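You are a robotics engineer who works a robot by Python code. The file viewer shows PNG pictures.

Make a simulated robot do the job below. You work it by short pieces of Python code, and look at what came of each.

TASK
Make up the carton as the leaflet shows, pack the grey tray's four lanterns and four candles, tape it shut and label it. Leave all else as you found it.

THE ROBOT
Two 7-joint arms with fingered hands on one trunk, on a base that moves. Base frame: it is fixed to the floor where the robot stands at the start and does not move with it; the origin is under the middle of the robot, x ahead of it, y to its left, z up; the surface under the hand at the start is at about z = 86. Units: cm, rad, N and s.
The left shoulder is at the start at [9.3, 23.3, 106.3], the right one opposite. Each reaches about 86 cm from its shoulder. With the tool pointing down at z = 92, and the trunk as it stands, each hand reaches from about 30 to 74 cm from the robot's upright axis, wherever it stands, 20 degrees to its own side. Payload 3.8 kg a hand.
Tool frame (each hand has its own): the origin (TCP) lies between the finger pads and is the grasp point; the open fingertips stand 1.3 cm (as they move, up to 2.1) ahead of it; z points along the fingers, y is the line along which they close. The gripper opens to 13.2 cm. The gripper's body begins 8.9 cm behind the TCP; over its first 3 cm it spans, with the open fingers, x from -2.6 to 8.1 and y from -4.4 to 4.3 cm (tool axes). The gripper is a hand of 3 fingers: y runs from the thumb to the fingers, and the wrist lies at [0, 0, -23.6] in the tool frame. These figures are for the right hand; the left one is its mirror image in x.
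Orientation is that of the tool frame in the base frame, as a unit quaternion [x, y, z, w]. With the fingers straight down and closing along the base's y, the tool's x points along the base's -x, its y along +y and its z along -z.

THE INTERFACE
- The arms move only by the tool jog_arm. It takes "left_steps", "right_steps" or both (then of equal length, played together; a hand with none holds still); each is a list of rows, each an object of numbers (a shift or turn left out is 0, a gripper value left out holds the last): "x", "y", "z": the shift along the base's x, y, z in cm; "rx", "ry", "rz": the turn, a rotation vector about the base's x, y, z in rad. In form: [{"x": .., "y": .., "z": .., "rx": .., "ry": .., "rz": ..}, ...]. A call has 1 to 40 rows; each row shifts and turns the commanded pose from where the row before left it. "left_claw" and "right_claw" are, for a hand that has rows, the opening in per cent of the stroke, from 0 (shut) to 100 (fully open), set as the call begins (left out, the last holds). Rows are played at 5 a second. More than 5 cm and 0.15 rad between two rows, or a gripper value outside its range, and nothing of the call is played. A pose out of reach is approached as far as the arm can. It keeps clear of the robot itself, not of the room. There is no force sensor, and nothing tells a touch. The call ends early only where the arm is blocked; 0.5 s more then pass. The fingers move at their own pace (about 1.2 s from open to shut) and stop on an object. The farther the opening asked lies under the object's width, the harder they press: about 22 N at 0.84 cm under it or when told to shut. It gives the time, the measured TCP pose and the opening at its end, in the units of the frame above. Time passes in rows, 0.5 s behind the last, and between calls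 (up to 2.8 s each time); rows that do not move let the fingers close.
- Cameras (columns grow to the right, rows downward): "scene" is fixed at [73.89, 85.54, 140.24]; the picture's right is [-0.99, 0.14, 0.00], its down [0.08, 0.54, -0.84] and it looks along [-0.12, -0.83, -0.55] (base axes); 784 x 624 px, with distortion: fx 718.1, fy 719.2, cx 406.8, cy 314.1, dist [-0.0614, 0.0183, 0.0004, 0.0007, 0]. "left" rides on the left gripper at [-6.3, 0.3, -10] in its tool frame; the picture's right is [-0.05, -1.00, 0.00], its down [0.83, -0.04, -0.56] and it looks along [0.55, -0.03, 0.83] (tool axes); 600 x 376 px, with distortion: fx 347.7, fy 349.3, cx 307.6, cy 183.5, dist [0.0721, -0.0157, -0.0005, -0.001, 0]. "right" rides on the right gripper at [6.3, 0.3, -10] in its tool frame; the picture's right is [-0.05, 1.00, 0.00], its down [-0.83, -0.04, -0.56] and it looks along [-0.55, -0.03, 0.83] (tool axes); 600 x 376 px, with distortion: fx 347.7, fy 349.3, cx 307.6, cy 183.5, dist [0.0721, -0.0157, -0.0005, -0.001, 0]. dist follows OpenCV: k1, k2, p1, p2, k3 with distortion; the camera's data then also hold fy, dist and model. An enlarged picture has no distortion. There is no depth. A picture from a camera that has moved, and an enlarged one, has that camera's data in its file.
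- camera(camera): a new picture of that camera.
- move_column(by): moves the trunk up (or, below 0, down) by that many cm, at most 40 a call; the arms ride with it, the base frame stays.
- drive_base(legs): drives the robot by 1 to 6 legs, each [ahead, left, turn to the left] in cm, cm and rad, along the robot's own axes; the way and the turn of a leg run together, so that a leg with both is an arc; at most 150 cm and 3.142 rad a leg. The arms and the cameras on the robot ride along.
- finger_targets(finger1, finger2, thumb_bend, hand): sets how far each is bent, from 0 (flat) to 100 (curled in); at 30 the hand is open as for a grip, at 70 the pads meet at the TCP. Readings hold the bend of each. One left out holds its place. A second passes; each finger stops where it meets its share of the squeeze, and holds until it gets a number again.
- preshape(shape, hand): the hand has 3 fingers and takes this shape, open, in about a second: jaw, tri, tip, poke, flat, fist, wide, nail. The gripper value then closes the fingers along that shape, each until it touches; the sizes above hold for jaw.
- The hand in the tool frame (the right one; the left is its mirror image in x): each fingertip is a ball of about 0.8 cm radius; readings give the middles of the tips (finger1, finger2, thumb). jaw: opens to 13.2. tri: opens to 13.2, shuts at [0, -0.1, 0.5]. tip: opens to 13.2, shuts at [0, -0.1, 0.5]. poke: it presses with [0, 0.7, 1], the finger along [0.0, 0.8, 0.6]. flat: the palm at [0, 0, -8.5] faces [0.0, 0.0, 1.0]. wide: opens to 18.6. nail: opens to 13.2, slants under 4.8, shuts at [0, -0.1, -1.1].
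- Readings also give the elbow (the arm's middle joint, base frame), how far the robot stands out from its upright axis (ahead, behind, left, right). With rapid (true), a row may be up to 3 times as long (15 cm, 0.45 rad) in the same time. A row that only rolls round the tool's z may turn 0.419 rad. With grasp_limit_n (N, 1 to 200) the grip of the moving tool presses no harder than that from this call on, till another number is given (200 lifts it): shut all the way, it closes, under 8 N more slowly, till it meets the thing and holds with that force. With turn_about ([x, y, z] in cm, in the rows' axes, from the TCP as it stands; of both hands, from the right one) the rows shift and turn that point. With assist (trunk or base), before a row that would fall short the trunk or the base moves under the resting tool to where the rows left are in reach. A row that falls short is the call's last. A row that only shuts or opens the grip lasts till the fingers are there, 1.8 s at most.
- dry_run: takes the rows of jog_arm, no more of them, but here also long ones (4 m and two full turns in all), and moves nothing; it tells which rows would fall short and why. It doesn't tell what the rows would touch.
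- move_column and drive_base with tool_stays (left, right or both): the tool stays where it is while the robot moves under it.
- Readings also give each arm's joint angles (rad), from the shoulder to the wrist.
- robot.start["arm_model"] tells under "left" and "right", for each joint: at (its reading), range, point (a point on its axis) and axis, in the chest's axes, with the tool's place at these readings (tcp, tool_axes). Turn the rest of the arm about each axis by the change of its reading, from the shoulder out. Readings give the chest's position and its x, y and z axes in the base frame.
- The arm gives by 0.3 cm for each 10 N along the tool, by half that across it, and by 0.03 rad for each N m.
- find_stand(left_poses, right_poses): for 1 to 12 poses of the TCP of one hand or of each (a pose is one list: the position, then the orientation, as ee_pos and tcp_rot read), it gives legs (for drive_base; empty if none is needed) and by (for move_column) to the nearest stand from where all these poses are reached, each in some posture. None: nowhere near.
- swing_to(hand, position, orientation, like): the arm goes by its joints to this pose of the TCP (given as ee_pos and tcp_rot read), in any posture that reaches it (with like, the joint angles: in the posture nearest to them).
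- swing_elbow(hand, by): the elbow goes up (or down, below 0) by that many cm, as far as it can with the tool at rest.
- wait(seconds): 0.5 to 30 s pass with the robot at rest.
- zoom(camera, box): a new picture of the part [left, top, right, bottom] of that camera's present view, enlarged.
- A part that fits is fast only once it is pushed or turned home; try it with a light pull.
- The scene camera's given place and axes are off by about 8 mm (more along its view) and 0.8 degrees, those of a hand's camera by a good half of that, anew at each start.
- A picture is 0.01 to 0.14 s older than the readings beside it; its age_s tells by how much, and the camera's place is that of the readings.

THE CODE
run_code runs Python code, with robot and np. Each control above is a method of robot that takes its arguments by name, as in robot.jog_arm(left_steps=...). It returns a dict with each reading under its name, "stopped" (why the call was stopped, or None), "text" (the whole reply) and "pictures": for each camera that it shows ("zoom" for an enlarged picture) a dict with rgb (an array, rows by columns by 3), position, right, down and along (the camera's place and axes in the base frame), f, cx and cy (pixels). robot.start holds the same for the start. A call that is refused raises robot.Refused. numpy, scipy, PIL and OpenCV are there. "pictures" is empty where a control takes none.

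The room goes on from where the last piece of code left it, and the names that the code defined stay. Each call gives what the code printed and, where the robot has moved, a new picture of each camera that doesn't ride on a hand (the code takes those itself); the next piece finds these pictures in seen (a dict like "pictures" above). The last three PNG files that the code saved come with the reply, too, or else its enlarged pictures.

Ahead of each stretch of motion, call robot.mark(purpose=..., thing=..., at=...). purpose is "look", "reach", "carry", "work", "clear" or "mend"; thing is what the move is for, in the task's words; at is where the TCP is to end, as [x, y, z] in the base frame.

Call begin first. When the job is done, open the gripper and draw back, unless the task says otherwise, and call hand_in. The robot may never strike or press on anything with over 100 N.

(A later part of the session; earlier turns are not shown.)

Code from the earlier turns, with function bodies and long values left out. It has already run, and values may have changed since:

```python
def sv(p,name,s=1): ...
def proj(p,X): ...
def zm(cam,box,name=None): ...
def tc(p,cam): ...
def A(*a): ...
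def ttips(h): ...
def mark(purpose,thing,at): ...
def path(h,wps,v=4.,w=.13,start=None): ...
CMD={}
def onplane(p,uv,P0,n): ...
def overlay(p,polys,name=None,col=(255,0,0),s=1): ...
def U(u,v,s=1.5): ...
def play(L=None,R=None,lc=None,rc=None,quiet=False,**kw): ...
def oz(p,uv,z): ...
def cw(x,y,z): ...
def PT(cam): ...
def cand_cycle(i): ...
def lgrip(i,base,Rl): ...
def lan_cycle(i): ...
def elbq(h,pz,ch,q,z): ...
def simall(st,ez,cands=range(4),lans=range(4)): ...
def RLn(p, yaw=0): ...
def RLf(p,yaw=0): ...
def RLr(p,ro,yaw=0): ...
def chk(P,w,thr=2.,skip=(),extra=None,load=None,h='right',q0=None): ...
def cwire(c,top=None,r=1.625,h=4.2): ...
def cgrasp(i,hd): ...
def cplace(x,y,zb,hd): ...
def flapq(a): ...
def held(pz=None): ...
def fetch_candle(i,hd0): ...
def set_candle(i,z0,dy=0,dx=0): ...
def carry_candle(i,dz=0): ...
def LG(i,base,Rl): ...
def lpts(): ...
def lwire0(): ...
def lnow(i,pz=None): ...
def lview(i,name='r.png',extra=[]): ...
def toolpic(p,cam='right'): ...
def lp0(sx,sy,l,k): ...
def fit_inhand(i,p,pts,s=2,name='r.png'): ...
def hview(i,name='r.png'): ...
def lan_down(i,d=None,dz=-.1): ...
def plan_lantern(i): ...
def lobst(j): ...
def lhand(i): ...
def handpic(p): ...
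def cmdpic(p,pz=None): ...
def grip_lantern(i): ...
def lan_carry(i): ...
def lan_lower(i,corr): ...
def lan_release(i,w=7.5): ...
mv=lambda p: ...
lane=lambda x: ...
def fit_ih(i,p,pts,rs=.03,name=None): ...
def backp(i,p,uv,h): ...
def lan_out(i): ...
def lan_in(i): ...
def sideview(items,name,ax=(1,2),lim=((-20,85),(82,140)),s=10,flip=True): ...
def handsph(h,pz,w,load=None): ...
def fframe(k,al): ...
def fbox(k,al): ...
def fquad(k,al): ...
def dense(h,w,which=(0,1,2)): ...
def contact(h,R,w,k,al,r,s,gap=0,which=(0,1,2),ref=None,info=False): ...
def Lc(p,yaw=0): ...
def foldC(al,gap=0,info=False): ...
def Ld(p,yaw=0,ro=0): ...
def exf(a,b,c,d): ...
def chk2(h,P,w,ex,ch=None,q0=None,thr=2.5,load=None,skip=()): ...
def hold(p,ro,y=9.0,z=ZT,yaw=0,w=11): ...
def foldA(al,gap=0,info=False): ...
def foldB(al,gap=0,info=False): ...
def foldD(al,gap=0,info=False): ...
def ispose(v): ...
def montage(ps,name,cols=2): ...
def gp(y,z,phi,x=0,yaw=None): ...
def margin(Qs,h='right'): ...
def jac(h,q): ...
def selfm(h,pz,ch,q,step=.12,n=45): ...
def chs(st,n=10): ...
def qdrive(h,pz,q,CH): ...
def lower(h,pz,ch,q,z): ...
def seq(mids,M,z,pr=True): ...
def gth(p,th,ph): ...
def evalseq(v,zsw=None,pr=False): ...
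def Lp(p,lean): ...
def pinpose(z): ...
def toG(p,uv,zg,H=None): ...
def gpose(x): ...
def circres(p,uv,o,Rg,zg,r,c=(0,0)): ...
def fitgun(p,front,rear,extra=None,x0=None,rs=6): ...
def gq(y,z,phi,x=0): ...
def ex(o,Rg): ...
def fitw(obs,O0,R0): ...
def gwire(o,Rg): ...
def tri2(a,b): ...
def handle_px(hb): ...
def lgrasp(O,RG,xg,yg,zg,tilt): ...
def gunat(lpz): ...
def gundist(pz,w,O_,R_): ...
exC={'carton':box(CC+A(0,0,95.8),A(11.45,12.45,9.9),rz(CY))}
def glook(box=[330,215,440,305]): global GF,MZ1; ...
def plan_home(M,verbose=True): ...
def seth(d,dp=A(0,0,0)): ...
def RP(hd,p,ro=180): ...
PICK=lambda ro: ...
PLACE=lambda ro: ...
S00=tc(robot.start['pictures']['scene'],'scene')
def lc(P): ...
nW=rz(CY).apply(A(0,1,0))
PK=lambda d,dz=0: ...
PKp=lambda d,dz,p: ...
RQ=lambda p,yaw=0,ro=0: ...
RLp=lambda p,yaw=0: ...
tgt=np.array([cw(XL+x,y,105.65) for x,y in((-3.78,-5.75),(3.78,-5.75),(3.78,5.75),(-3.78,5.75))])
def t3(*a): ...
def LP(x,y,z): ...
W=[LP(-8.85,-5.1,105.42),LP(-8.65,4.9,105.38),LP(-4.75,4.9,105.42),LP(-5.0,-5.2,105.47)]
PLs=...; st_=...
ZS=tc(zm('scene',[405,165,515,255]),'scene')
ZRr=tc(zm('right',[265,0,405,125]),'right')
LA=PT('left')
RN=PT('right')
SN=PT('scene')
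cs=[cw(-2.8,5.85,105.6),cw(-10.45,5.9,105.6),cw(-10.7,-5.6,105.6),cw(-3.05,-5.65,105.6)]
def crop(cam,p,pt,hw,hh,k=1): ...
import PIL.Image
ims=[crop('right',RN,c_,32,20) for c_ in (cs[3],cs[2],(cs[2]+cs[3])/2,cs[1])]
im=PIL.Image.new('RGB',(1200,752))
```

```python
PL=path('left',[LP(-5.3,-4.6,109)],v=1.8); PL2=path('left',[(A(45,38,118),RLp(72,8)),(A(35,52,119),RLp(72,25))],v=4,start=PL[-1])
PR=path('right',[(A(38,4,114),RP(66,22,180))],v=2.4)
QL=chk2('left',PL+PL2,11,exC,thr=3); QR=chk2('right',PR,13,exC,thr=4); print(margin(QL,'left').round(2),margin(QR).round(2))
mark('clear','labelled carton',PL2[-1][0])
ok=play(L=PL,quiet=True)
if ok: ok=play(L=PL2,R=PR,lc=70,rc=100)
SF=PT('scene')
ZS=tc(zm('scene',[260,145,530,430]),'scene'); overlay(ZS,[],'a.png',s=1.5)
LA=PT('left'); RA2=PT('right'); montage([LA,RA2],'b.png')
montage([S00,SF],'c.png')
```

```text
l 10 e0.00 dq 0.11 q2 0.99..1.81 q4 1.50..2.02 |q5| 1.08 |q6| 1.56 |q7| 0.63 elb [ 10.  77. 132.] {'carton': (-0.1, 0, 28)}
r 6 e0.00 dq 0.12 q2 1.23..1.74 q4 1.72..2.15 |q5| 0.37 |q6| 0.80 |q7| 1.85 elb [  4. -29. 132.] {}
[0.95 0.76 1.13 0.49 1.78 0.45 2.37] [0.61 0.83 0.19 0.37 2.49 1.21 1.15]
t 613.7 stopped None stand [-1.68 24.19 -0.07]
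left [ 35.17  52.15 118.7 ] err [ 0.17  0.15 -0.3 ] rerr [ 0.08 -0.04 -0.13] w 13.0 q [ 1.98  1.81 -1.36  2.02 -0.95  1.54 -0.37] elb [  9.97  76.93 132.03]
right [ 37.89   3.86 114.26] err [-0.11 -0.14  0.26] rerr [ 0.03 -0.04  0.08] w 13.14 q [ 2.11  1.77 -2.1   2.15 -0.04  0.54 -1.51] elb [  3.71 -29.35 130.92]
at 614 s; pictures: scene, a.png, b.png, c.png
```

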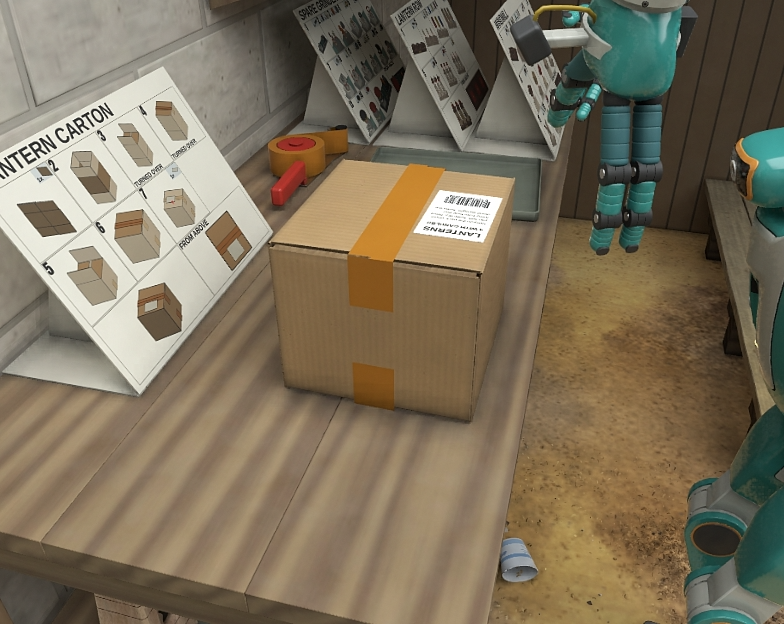

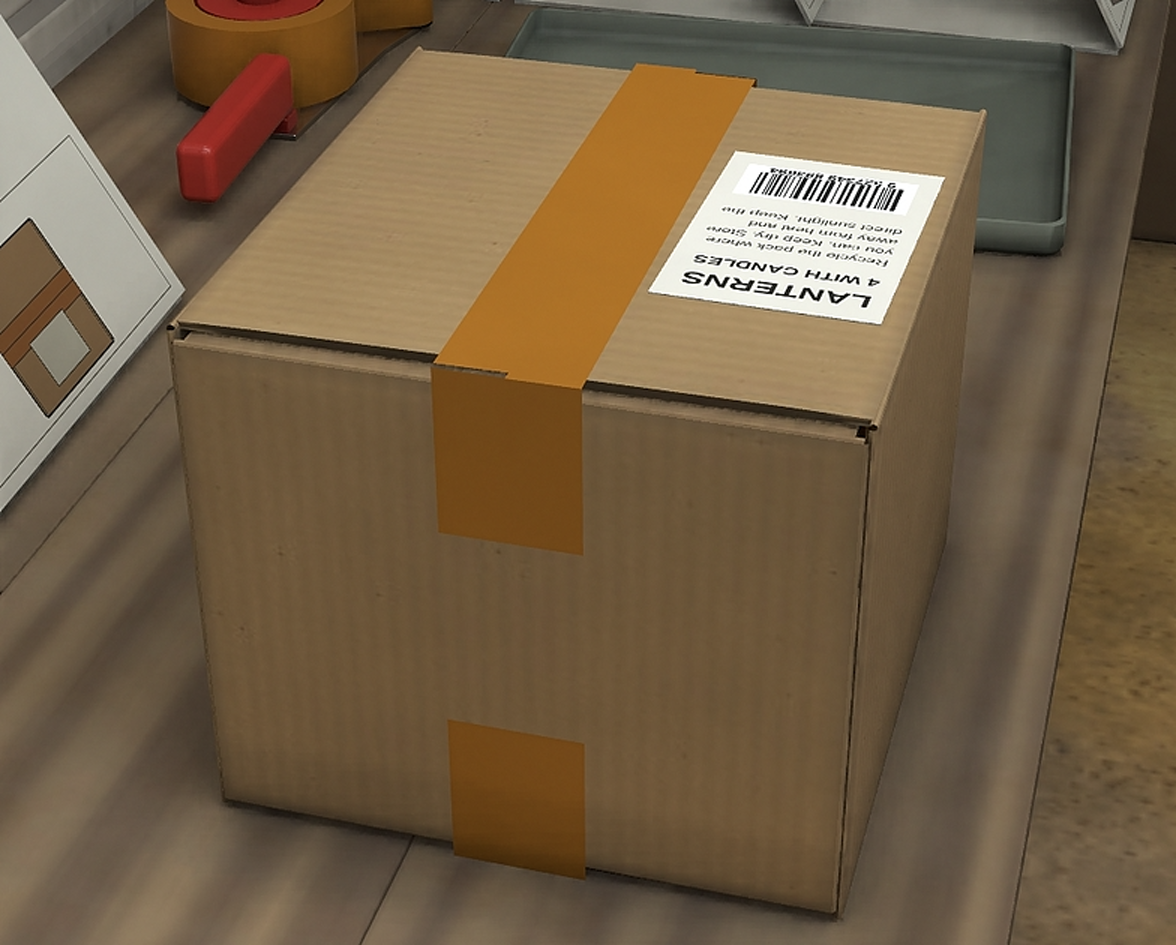

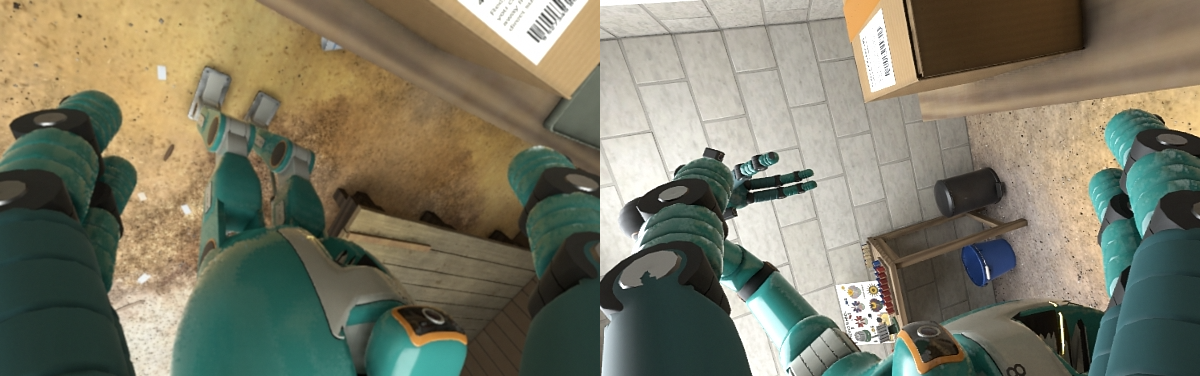

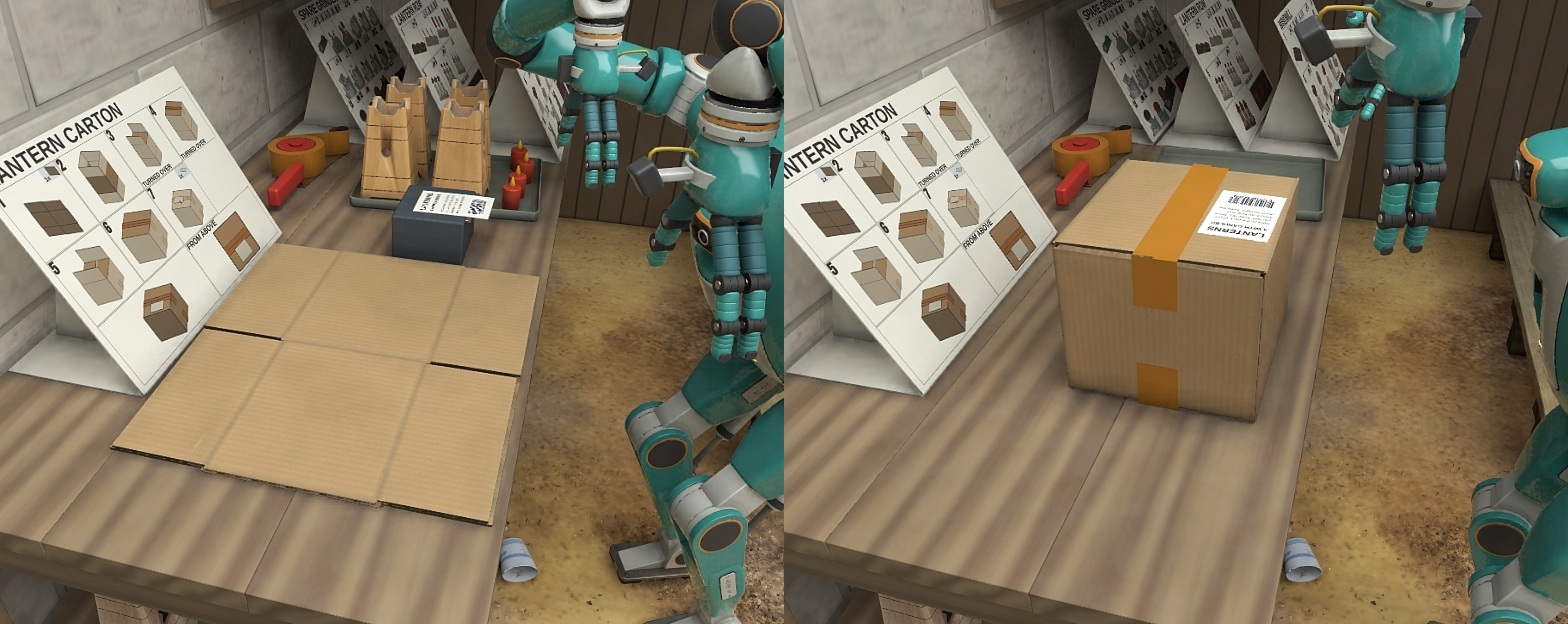

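```python
ZS=tc(zm('scene',[400,178,515,255]),'scene'); overlay(ZS,[tgt],'a.png',s=1.5)
ZW=tc(zm('scene',[260,145,530,430]),'scene')
print('label',[lc(oz(ZW,U(*uv,1.5),105.6)).round(1).tolist()[:2] for uv in[(648,291),(881,323),(944,178),(735,152)]])
print('left tails z',[lc(onplane(ZW,U(*uv,1.5),cw(0,12.45,100),nW)).round(1).tolist() for uv in[(582,388),(583,555),(584,743),(585,879)]])
Z0=zm('scene',[255,115,365,215]); sv(Z0,'b.png')
```

```text
label [[-2.7, 5.5], [-10.3, 5.7], [-10.6, -5.7], [-3.0, -5.9]]
left tails z [[-2.4, 12.5, 105.8], [-2.5, 12.5, 99.7], [-2.4, 12.4, 92.3], [-2.5, 12.5, 86.3]]
at 614 s; pictures: a.png, b.png
```

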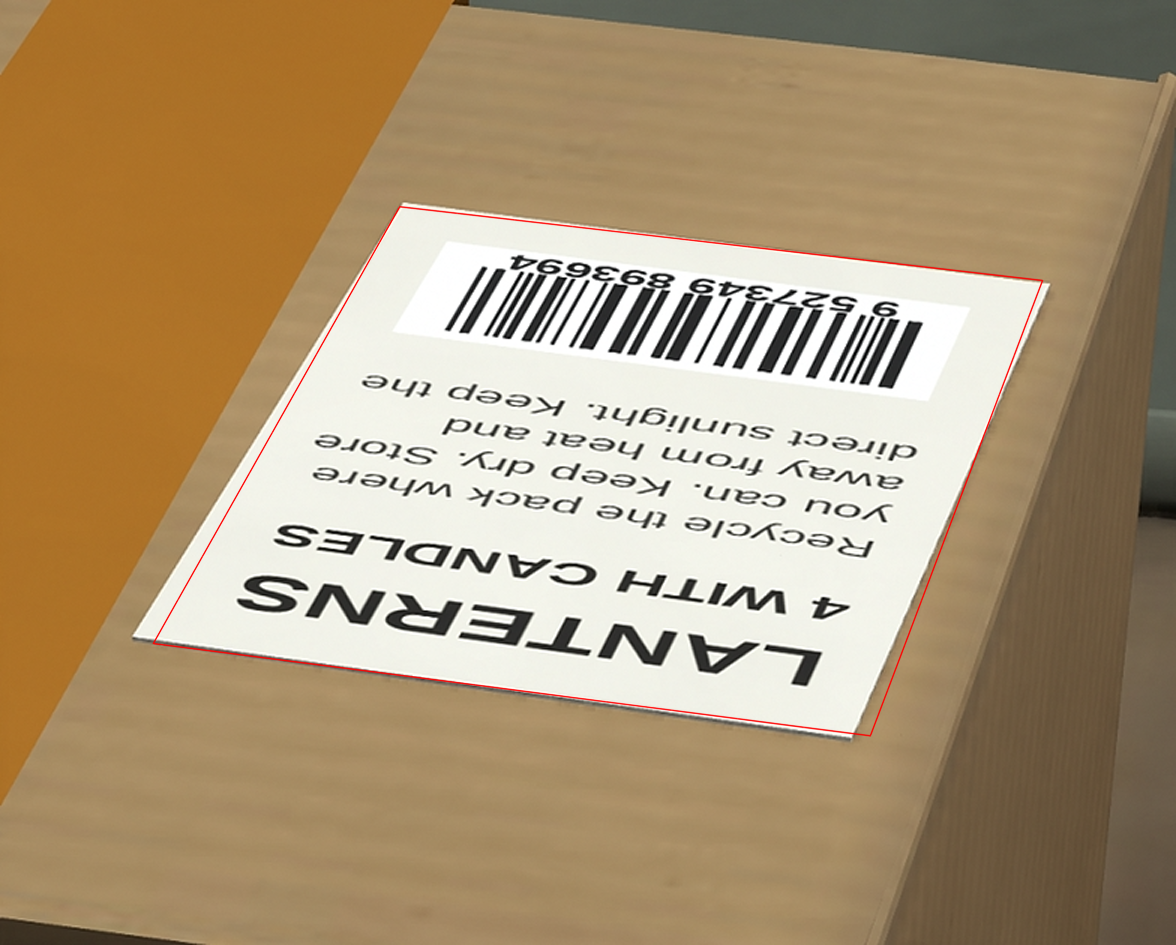

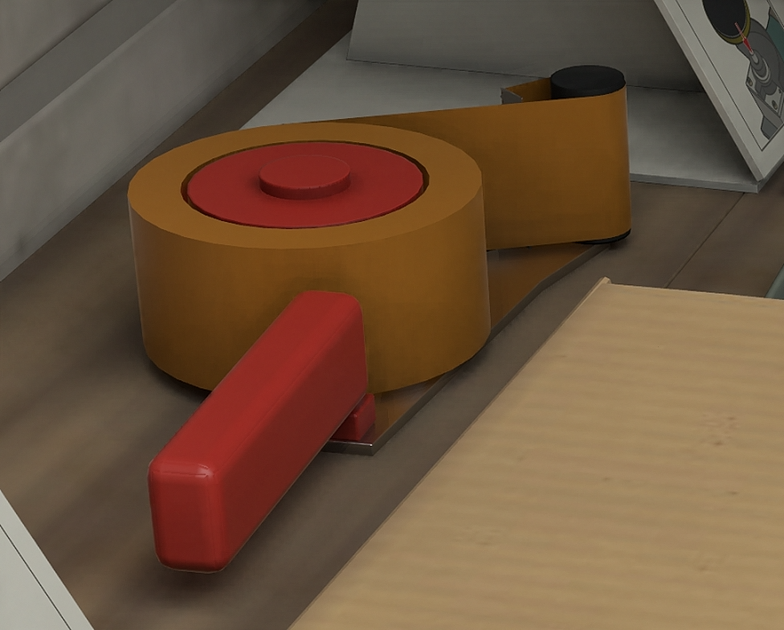

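Request:
hand_in()

```text
Handed in.
```

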